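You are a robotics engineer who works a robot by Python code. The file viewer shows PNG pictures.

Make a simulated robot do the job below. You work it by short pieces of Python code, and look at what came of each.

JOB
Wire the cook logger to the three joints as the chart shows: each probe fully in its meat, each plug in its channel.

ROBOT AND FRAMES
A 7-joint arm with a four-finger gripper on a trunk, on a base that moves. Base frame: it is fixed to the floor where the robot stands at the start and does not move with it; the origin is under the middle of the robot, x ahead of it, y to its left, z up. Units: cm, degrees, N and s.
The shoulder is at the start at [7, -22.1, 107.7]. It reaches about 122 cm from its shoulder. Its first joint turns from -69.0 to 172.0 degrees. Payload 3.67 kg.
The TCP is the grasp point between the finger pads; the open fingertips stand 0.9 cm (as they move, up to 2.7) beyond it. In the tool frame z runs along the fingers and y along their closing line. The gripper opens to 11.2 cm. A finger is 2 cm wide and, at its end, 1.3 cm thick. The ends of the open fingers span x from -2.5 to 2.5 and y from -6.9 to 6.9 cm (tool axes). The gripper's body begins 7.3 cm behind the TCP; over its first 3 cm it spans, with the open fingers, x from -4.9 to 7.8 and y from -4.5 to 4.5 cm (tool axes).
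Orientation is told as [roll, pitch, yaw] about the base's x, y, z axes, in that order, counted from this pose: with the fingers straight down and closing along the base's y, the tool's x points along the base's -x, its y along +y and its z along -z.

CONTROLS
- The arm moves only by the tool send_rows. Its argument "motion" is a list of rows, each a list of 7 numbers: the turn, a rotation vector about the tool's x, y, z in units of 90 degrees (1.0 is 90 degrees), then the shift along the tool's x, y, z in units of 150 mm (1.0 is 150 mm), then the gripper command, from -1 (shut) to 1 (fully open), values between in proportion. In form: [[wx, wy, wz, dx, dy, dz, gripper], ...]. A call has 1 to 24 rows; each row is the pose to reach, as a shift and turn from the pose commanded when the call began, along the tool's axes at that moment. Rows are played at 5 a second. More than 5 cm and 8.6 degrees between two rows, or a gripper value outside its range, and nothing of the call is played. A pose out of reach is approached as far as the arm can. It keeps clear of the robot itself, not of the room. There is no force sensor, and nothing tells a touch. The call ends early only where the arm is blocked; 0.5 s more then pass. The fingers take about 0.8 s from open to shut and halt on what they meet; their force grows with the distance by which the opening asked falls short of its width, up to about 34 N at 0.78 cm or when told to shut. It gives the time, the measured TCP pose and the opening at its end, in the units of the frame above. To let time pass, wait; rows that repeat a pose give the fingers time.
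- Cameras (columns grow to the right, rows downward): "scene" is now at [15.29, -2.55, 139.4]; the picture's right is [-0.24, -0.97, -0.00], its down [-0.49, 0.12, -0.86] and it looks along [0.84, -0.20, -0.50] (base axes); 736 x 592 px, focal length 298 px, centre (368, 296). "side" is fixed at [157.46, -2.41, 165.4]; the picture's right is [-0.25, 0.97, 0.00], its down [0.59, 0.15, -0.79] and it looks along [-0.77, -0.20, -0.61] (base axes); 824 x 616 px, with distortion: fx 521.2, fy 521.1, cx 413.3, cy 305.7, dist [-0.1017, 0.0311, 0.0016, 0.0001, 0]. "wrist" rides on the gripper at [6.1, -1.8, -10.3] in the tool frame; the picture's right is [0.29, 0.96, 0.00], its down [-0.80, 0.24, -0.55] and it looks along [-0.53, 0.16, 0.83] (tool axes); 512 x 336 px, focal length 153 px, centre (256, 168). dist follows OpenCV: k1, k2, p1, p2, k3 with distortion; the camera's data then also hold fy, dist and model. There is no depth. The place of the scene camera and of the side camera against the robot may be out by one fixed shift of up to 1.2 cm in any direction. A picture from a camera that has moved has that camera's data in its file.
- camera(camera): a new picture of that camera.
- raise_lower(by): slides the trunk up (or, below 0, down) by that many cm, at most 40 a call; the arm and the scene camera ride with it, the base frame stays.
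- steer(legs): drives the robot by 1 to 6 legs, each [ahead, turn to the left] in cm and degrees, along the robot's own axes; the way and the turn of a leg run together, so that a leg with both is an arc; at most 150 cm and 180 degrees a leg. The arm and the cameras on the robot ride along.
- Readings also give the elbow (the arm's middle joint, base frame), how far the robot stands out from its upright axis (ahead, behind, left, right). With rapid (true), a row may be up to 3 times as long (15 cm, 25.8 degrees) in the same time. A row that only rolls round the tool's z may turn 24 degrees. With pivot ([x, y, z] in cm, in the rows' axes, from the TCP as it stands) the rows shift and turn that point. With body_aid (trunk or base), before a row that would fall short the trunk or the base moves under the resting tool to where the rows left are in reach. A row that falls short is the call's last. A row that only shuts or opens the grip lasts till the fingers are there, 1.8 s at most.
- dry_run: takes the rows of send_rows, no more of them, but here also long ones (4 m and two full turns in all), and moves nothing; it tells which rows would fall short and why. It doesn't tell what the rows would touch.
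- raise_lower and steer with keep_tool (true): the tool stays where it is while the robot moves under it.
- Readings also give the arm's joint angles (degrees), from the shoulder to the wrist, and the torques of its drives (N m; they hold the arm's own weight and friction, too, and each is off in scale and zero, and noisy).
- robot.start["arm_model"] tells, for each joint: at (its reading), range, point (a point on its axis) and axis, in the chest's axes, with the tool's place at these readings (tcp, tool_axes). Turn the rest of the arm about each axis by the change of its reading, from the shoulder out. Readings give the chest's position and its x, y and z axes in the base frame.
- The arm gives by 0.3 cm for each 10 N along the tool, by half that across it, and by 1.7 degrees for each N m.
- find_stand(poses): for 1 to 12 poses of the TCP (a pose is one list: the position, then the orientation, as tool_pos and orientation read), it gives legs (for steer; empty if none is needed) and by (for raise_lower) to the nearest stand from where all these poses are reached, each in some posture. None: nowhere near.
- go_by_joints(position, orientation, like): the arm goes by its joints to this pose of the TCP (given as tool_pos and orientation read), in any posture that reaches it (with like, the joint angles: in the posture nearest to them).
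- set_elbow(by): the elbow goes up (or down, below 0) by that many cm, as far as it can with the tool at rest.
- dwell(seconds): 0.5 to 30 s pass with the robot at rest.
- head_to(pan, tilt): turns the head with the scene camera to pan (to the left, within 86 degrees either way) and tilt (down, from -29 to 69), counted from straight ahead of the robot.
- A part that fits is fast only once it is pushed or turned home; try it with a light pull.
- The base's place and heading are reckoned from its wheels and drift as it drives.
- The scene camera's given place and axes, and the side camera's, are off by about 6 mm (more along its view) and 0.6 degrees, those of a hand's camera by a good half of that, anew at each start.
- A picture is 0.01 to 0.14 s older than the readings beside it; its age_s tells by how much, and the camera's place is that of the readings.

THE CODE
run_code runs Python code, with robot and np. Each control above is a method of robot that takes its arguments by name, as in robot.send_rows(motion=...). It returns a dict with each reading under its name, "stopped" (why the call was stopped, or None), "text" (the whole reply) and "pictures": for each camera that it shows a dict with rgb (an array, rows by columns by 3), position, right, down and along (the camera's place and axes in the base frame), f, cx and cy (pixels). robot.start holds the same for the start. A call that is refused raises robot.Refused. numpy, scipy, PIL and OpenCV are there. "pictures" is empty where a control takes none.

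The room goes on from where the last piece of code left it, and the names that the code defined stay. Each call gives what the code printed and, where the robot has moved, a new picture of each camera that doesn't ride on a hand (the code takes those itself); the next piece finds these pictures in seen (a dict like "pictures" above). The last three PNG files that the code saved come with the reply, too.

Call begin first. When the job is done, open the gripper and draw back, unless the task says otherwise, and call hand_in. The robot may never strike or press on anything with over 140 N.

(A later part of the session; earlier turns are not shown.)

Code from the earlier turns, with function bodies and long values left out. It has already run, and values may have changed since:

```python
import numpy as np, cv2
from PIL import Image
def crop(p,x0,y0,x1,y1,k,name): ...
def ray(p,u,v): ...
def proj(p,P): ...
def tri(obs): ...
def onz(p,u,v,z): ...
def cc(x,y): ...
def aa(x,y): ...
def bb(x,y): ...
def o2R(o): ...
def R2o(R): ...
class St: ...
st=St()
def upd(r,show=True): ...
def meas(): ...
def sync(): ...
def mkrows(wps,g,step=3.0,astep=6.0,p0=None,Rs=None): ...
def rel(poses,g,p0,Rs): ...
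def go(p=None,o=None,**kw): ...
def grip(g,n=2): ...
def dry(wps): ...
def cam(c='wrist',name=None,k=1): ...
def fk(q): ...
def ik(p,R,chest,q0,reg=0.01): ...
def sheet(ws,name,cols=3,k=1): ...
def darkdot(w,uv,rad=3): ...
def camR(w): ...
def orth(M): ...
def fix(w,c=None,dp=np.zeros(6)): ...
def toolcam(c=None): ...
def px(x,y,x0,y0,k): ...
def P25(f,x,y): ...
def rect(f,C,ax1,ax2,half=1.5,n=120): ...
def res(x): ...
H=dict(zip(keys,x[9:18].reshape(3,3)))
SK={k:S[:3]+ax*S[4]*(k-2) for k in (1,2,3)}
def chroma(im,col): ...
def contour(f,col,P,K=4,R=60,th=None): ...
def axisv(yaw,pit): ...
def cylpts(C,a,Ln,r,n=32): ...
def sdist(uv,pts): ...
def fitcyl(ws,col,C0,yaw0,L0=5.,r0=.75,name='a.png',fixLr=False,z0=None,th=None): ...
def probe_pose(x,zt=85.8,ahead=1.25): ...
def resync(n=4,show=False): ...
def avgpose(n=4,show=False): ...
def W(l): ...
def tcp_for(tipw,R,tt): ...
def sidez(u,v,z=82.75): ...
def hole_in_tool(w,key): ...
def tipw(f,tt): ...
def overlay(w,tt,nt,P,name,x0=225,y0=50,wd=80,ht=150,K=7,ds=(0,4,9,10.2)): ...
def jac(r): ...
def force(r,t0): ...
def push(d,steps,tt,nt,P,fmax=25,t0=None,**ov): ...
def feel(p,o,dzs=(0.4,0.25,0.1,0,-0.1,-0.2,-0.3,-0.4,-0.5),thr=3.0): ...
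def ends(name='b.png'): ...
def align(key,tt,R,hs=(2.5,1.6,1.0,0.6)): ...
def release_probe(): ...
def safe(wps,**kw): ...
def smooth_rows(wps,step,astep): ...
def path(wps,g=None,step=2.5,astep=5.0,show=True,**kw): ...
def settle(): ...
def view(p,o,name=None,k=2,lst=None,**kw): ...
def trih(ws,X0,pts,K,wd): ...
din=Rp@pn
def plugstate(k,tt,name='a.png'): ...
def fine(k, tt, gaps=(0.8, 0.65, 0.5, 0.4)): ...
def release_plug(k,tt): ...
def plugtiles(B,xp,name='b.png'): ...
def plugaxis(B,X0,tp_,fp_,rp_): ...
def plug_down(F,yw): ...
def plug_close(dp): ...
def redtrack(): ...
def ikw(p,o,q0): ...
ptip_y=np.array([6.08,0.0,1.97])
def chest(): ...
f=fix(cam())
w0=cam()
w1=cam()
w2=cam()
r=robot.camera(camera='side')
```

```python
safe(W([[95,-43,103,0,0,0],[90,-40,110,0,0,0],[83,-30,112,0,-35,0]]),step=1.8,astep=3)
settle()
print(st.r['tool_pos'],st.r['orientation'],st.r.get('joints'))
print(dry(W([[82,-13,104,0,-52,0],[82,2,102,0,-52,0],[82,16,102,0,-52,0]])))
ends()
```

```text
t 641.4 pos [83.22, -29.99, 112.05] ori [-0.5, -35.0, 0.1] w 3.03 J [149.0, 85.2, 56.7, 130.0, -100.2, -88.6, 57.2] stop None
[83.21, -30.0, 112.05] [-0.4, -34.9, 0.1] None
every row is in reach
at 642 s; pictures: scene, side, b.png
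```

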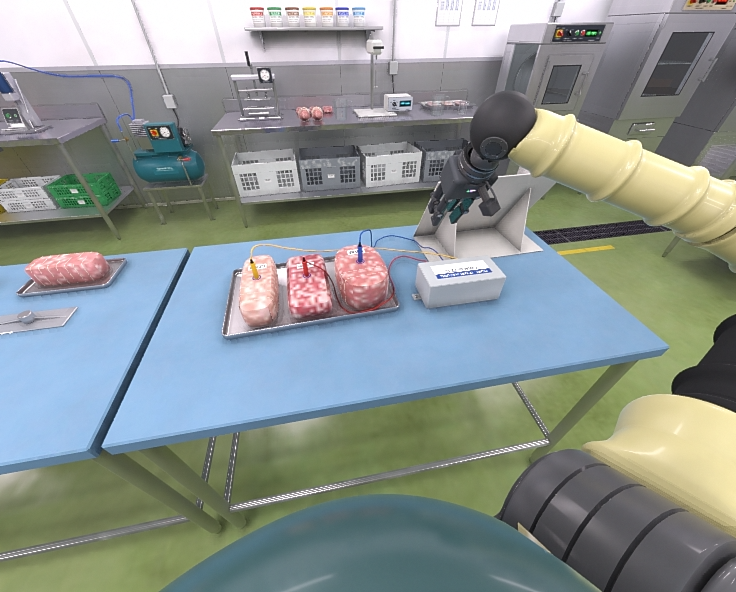

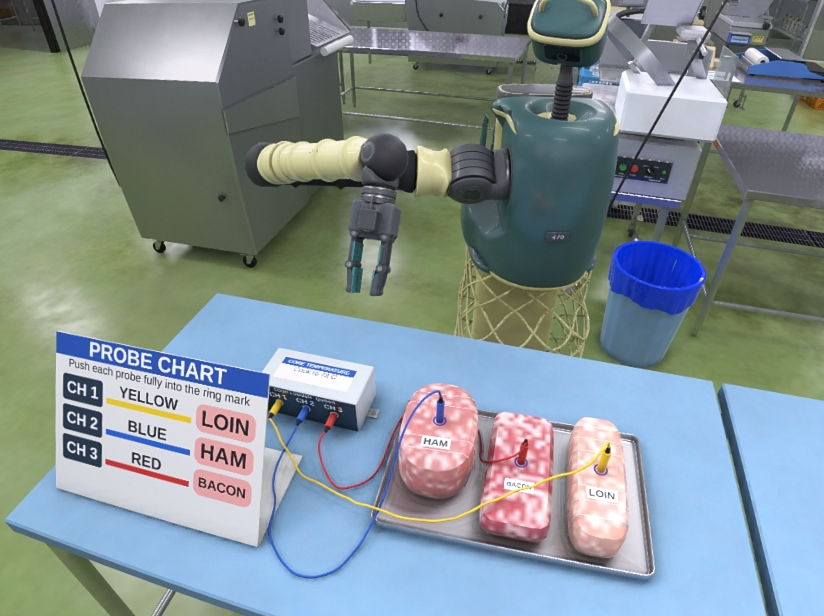

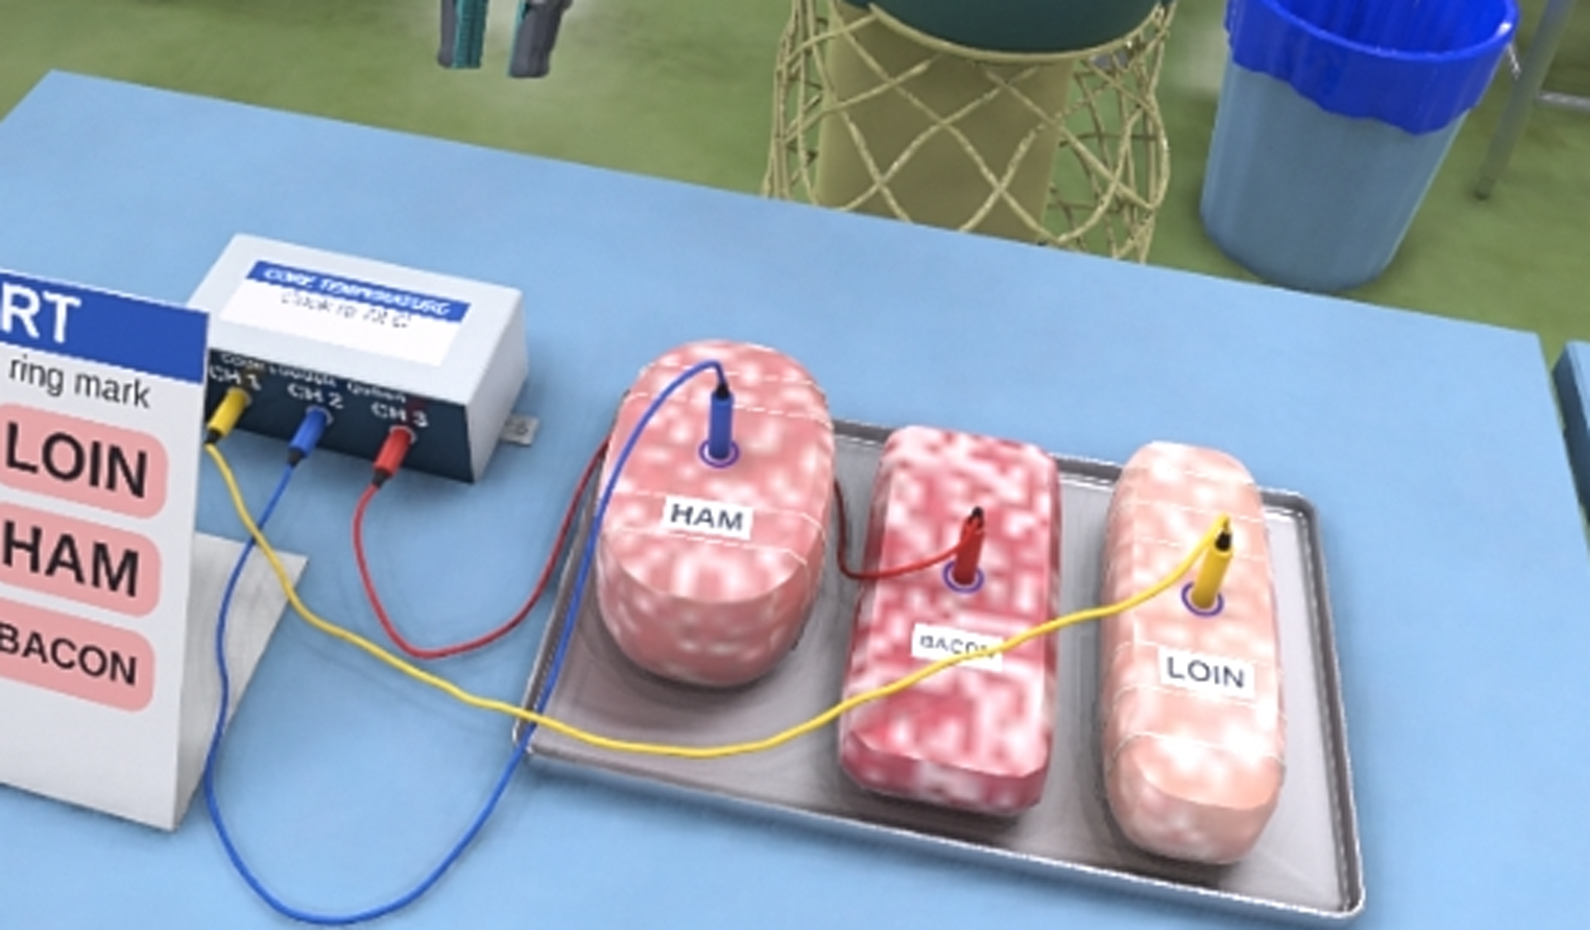

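```python
grip(1,4)
print({k:v for k,v in st.r.items() if k not in ('text','pictures')})
r=robot.set_elbow(by=20); upd(r)
print(r['text'][:900])
print(H)
```

```text
t 643.5 pos [83.22, -30.01, 112.09] ori [-0.2, -34.9, 0.1] w 11.2 J [149.1, 85.2, 56.6, 129.9, -100.0, -88.5, 57.1] stop None
{'stopped': None, 'time_s': 643.5, 'tool_pos': [83.22, -30.01, 112.09], 'orientation': [-0.2, -34.9, 0.1], 'grip_width': 11.2, 'joint angles': [149.1, 85.2, 56.6, 129.9, -100.0, -88.5, 57.1], 'joint torques': [17.32, -30.11, 17.54, -5.22, -0.93, 0.68, -0.02], 'elbow': [45.47, -67.9, 115.35], "joints allow a turn about the tool's z of": [110.0, -230.0], 'trunk travel left (down, up)': [-54.8, 29.2], 'robot x, y, heading': [14.23, 0.01, 14.7], 'stands out': [63.0, 28.0, 30.0, 82.3], 'chest position': [14.38, 0.0, 110.14], 'chest axes': [[0.9663, 0.2576, -0.0002], [-0.2576, 0.9663, 0.0007], [0.0004, -0.0006, 1.0]], 'head pan, tilt': [-27.1, 41.9]}
t 645.1 pos [83.23, -30.02, 112.08] ori [-0.2, -34.9, 0.1] w 11.2 J [167.1, 83.4, 37.7, 129.8, -98.8, -86.1, 57.5] stop None
time_s: 645.1
tool_pos: [83.23, -30.02, 112.08]
orientation: [-0.2, -34.9, 0.1]
grip_width: 11.2
joint angles: [167.1, 83.4, 37.7, 129.8, -98.8, -86.1, 57.5]
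joint torques: [16.81, -33.96, 17.63, -5.98, -0.96, 0.63, -0.06]
elbow: [44.64, -68.28, 117.62]
out of reach, approached as far as the arm can: row 1
trunk travel left (down, up): [-54.8, 29.2]
robot x, y, heading: [14.23, 0.01, 14.7]
stands out: [63.0, 28.0, 30.0, 82.4]
chest position: [14.27, -0.13, 109.87]
chest axes: [[0.9663, 0.2576, -0.0002], [-0.2576, 0.9663, 0.0009], [0.0004, -0.0008, 1.0]]
head pan, tilt: [-27.1, 41.9]
{'ham': array([ 95.6 , -13.13,  92.44]), 'bacon': array([97.91,  2.23, 88.27]), 'loin': array([97.66, 15.72, 89.96])}
at 645 s; pictures: scene, side
```

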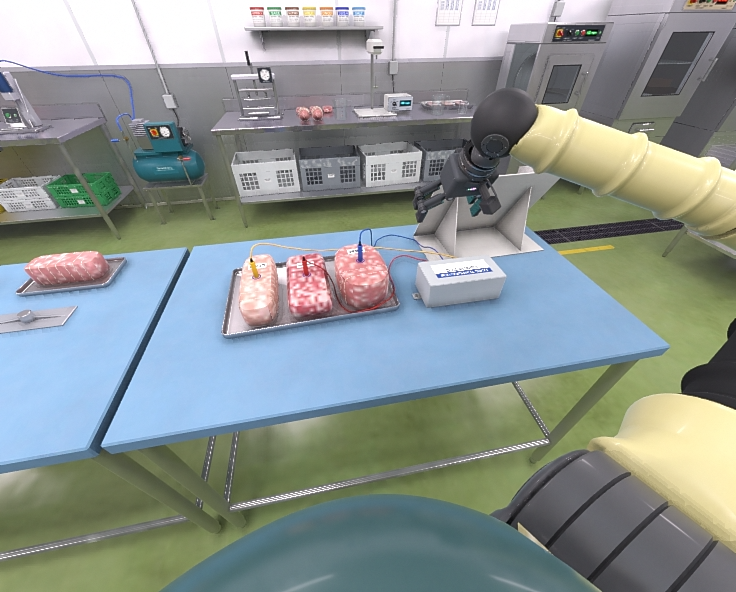

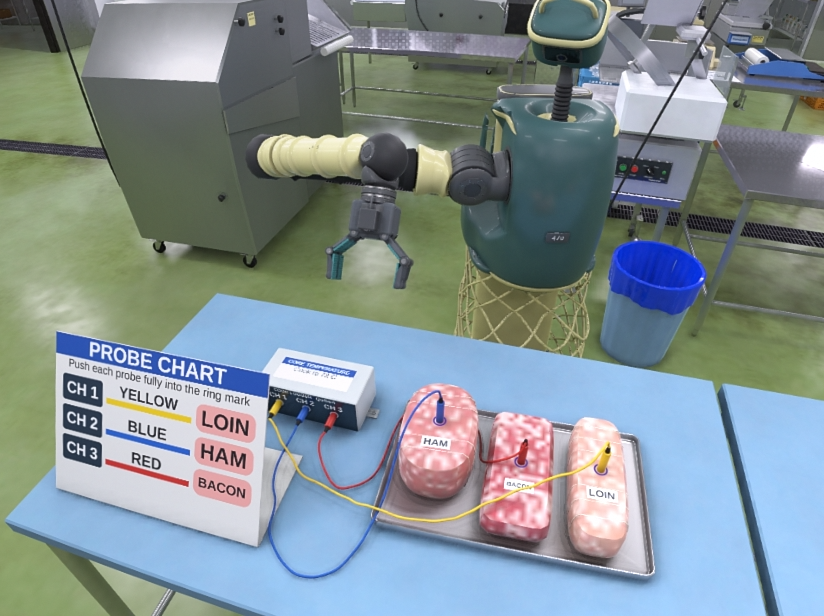

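```python
vs=[]
for y,z,x in ((-11.5,103,86),(4,100,87),(17.5,101,87)):
    wp=W([[x,y,z,0,-52,0]])
    t=dry(wp); print(t)
    if not t.startswith('every'): break
    safe(wp,step=2,astep=3); settle()
    vs.append(cam('wrist'))
ims=[]
for w,n in zip(vs,('ham','bacon','loin')):
    d=H[n]+np.array([0,0,2])-np.array(w['position'])
    u=w['cx']+w['f']*d@np.array(w['right'])/(d@np.array(w['along']));v=w['cy']+w['f']*d@np.array(w['down'])/(d@np.array(w['along']))
    u,v=int(u),int(v);print(n,u,v)
    c=w['rgb'][max(v-45,0):max(v-45,0)+90,max(u-35,0):max(u-35,0)+70]
    ims.append(cv2.resize(c,(560,720),interpolation=cv2.INTER_CUBIC))
Image.fromarray(np.hstack(ims)).save('a.png')
```

```text
every row is in reach
t 648.2 pos [85.91, -11.35, 102.89] ori [0.0, -51.8, -0.2] w 11.2 J [137.3, 59.9, 45.9, 137.7, -129.8, -74.0, 98.4] stop None
every row is in reach
t 651.1 pos [86.96, 4.01, 99.77] ori [0.0, -51.7, -0.2] w 11.2 J [127.4, 37.7, 52.4, 129.8, -127.5, -76.5, 113.7] stop None
every row is in reach
t 653.9 pos [87.04, 17.6, 100.68] ori [-0.4, -52.0, 0.5] w 11.2 J [123.6, 22.6, 58.7, 119.2, -121.3, -78.7, 116.4] stop None
ham 245 110
bacon 246 107
loin 245 110
at 654 s; pictures: scene, side, a.png
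```

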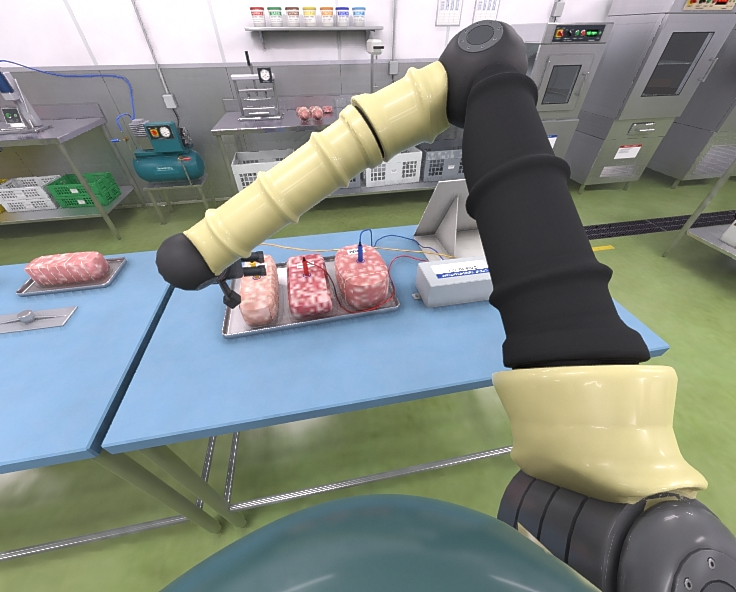

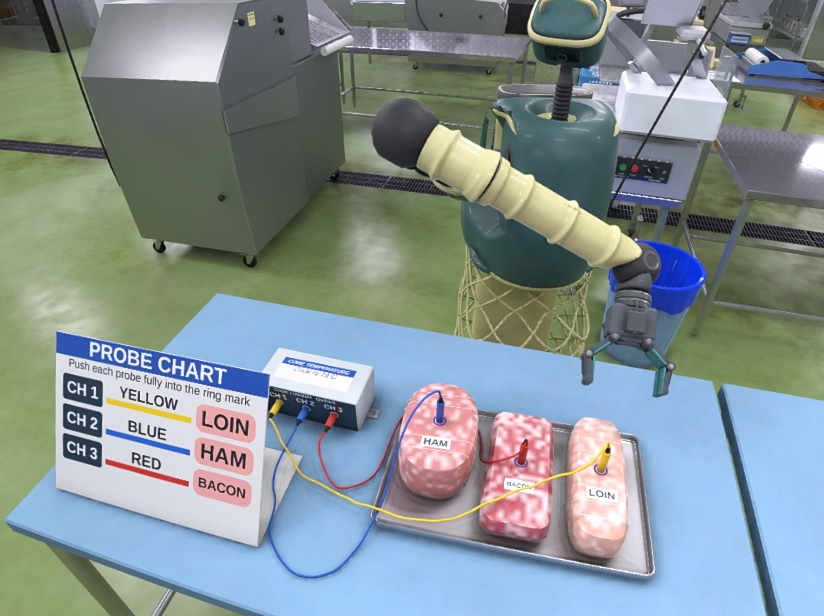

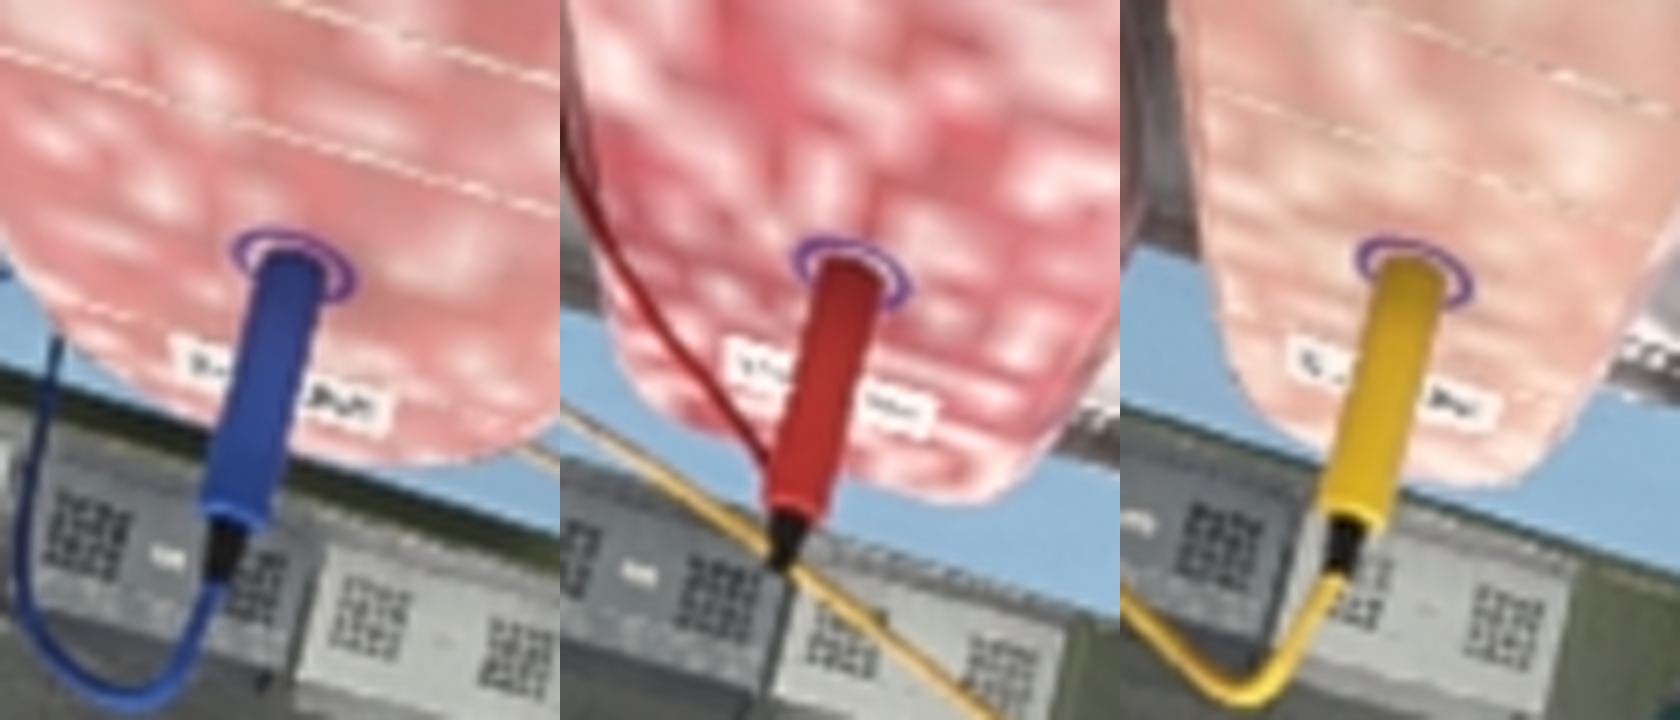

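```python
safe(W([[84,12,110,0,-50,0],[80,-8,117,0,-45,0]]),step=2,astep=3)
settle()
upd(robot.dwell(seconds=3))
ends()
sd=cam('side');crop(sd,255,380,385,460,10,'c.png')
```

```text
t 659.2 pos [80.04, -8.03, 116.81] ori [-0.2, -44.9, 0.0] w 11.2 J [145.7, 56.9, 60.8, 134.6, -101.4, -82.1, 88.7] stop None
t 662.7 pos [80.04, -8.01, 116.82] ori [-0.2, -44.9, 0.0] w 11.2 J [145.7, 56.9, 60.8, 134.6, -101.4, -82.1, 88.7] stop None
at 663 s; pictures: scene, side, b.png, c.png
```

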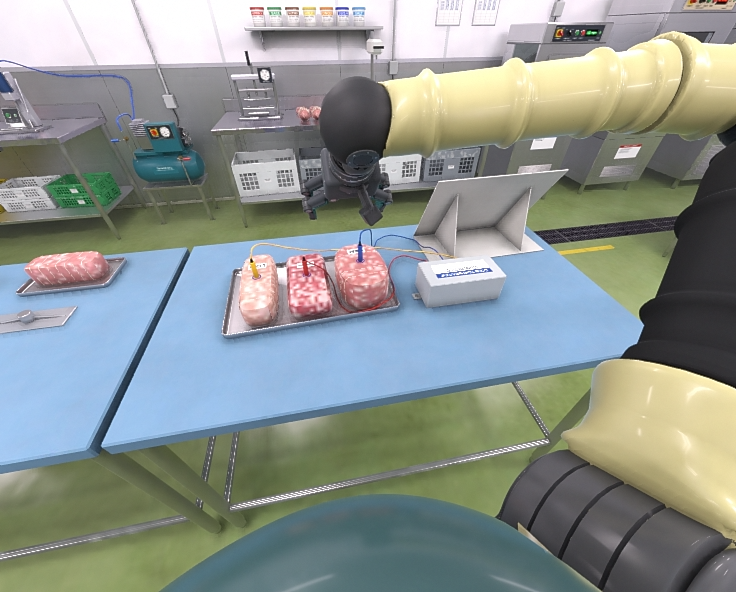

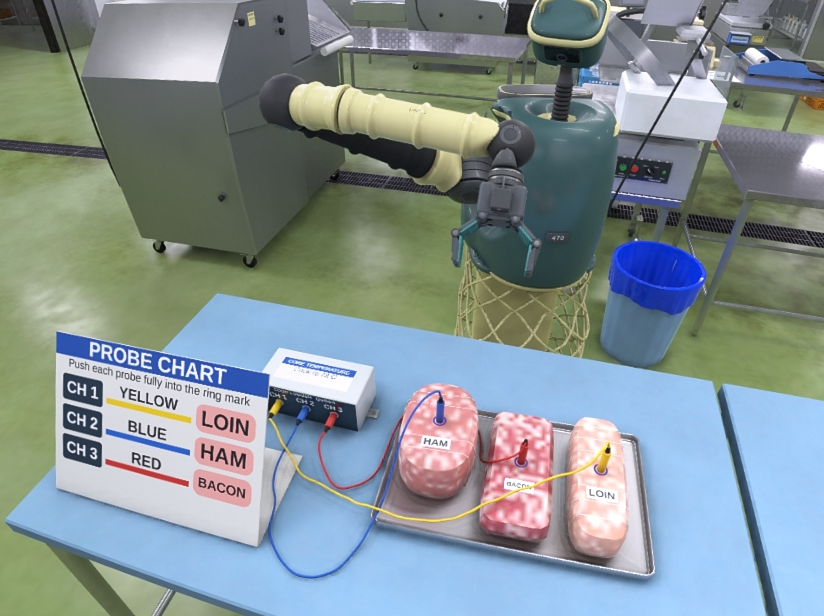

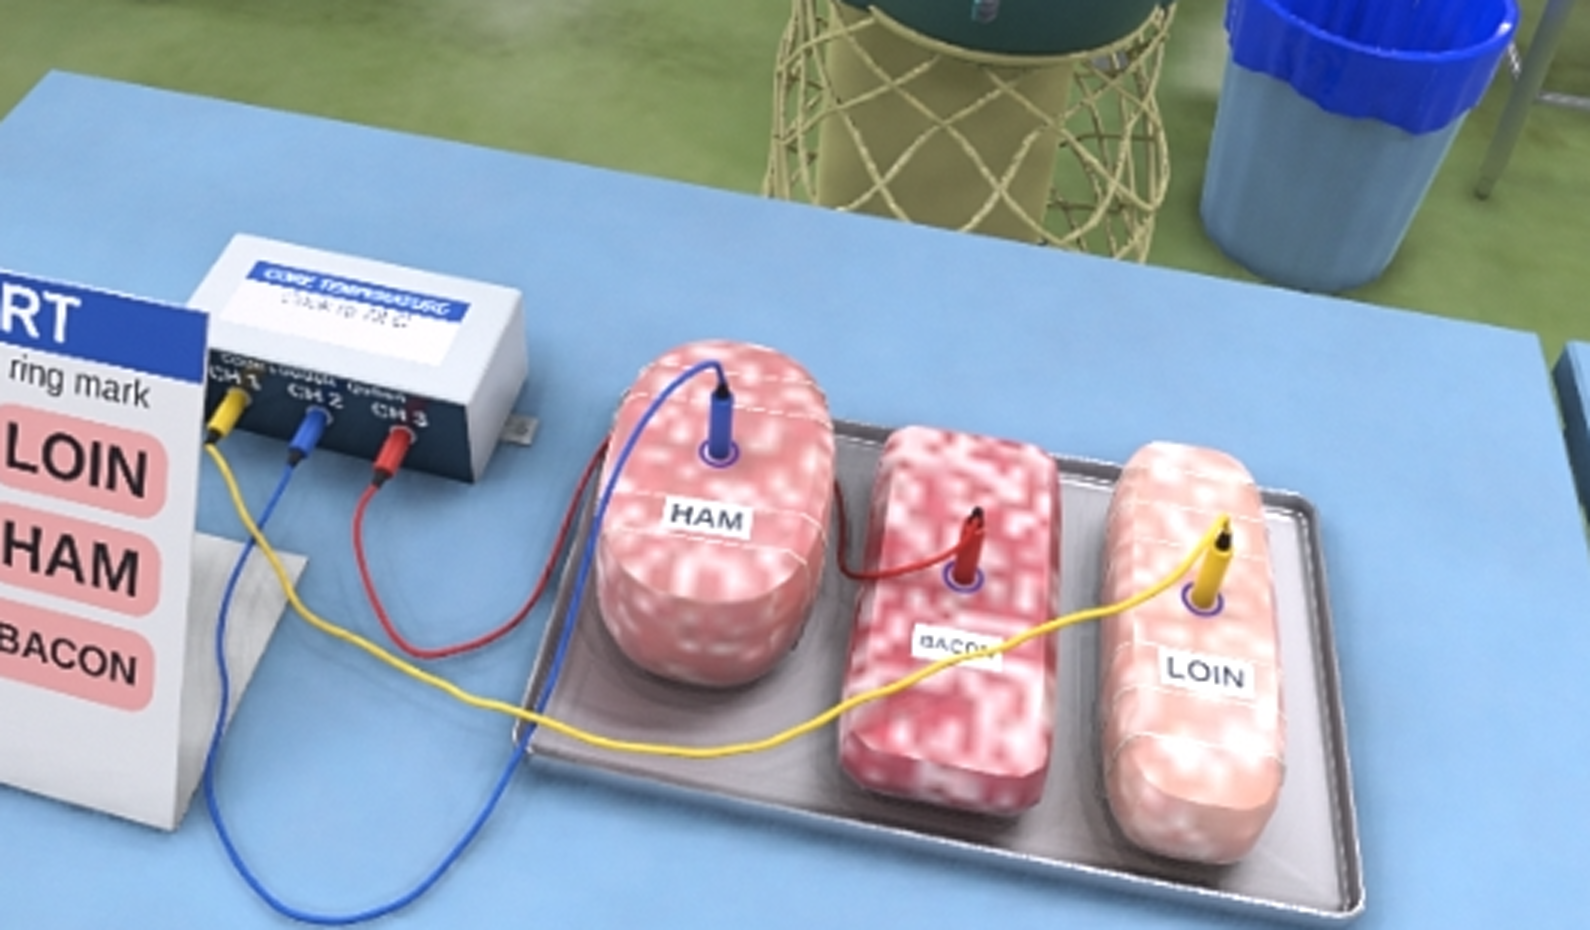

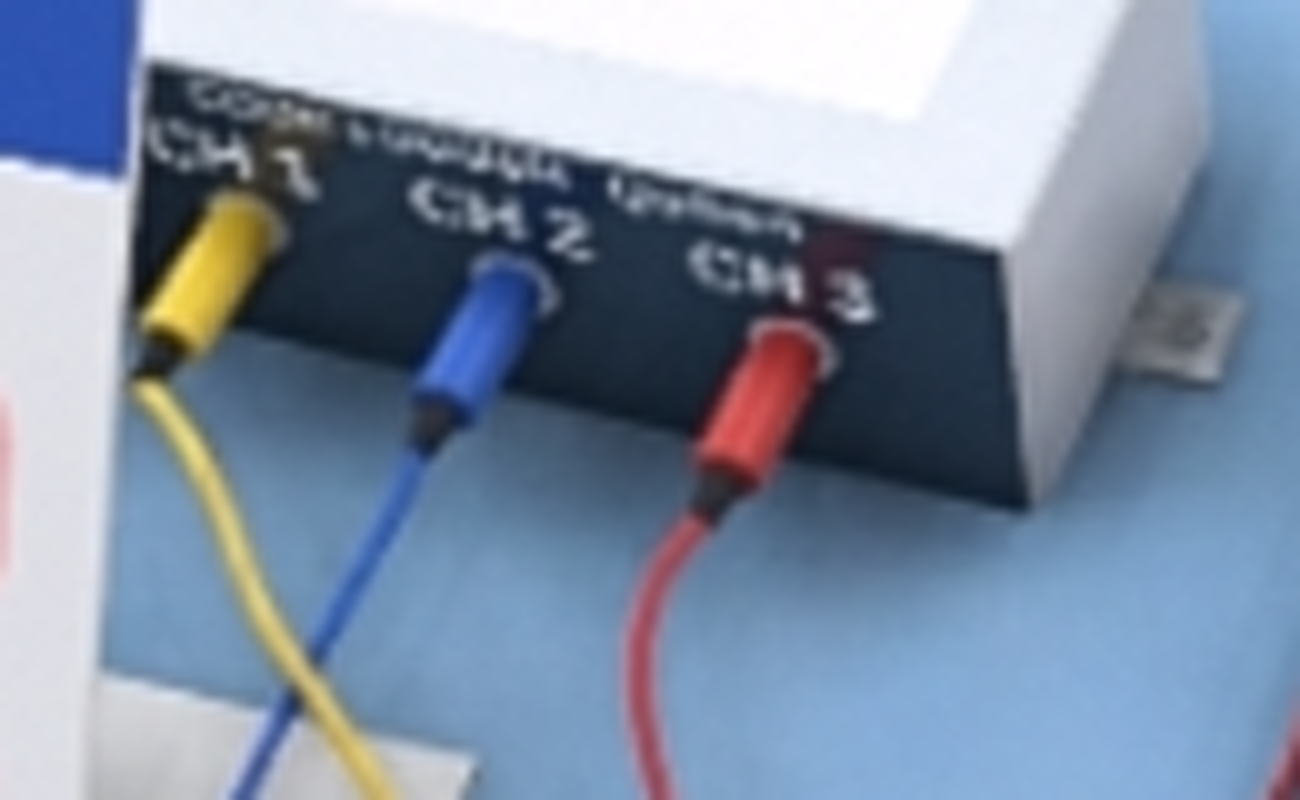

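Request:
hand_in()

```text
Handed in.
```

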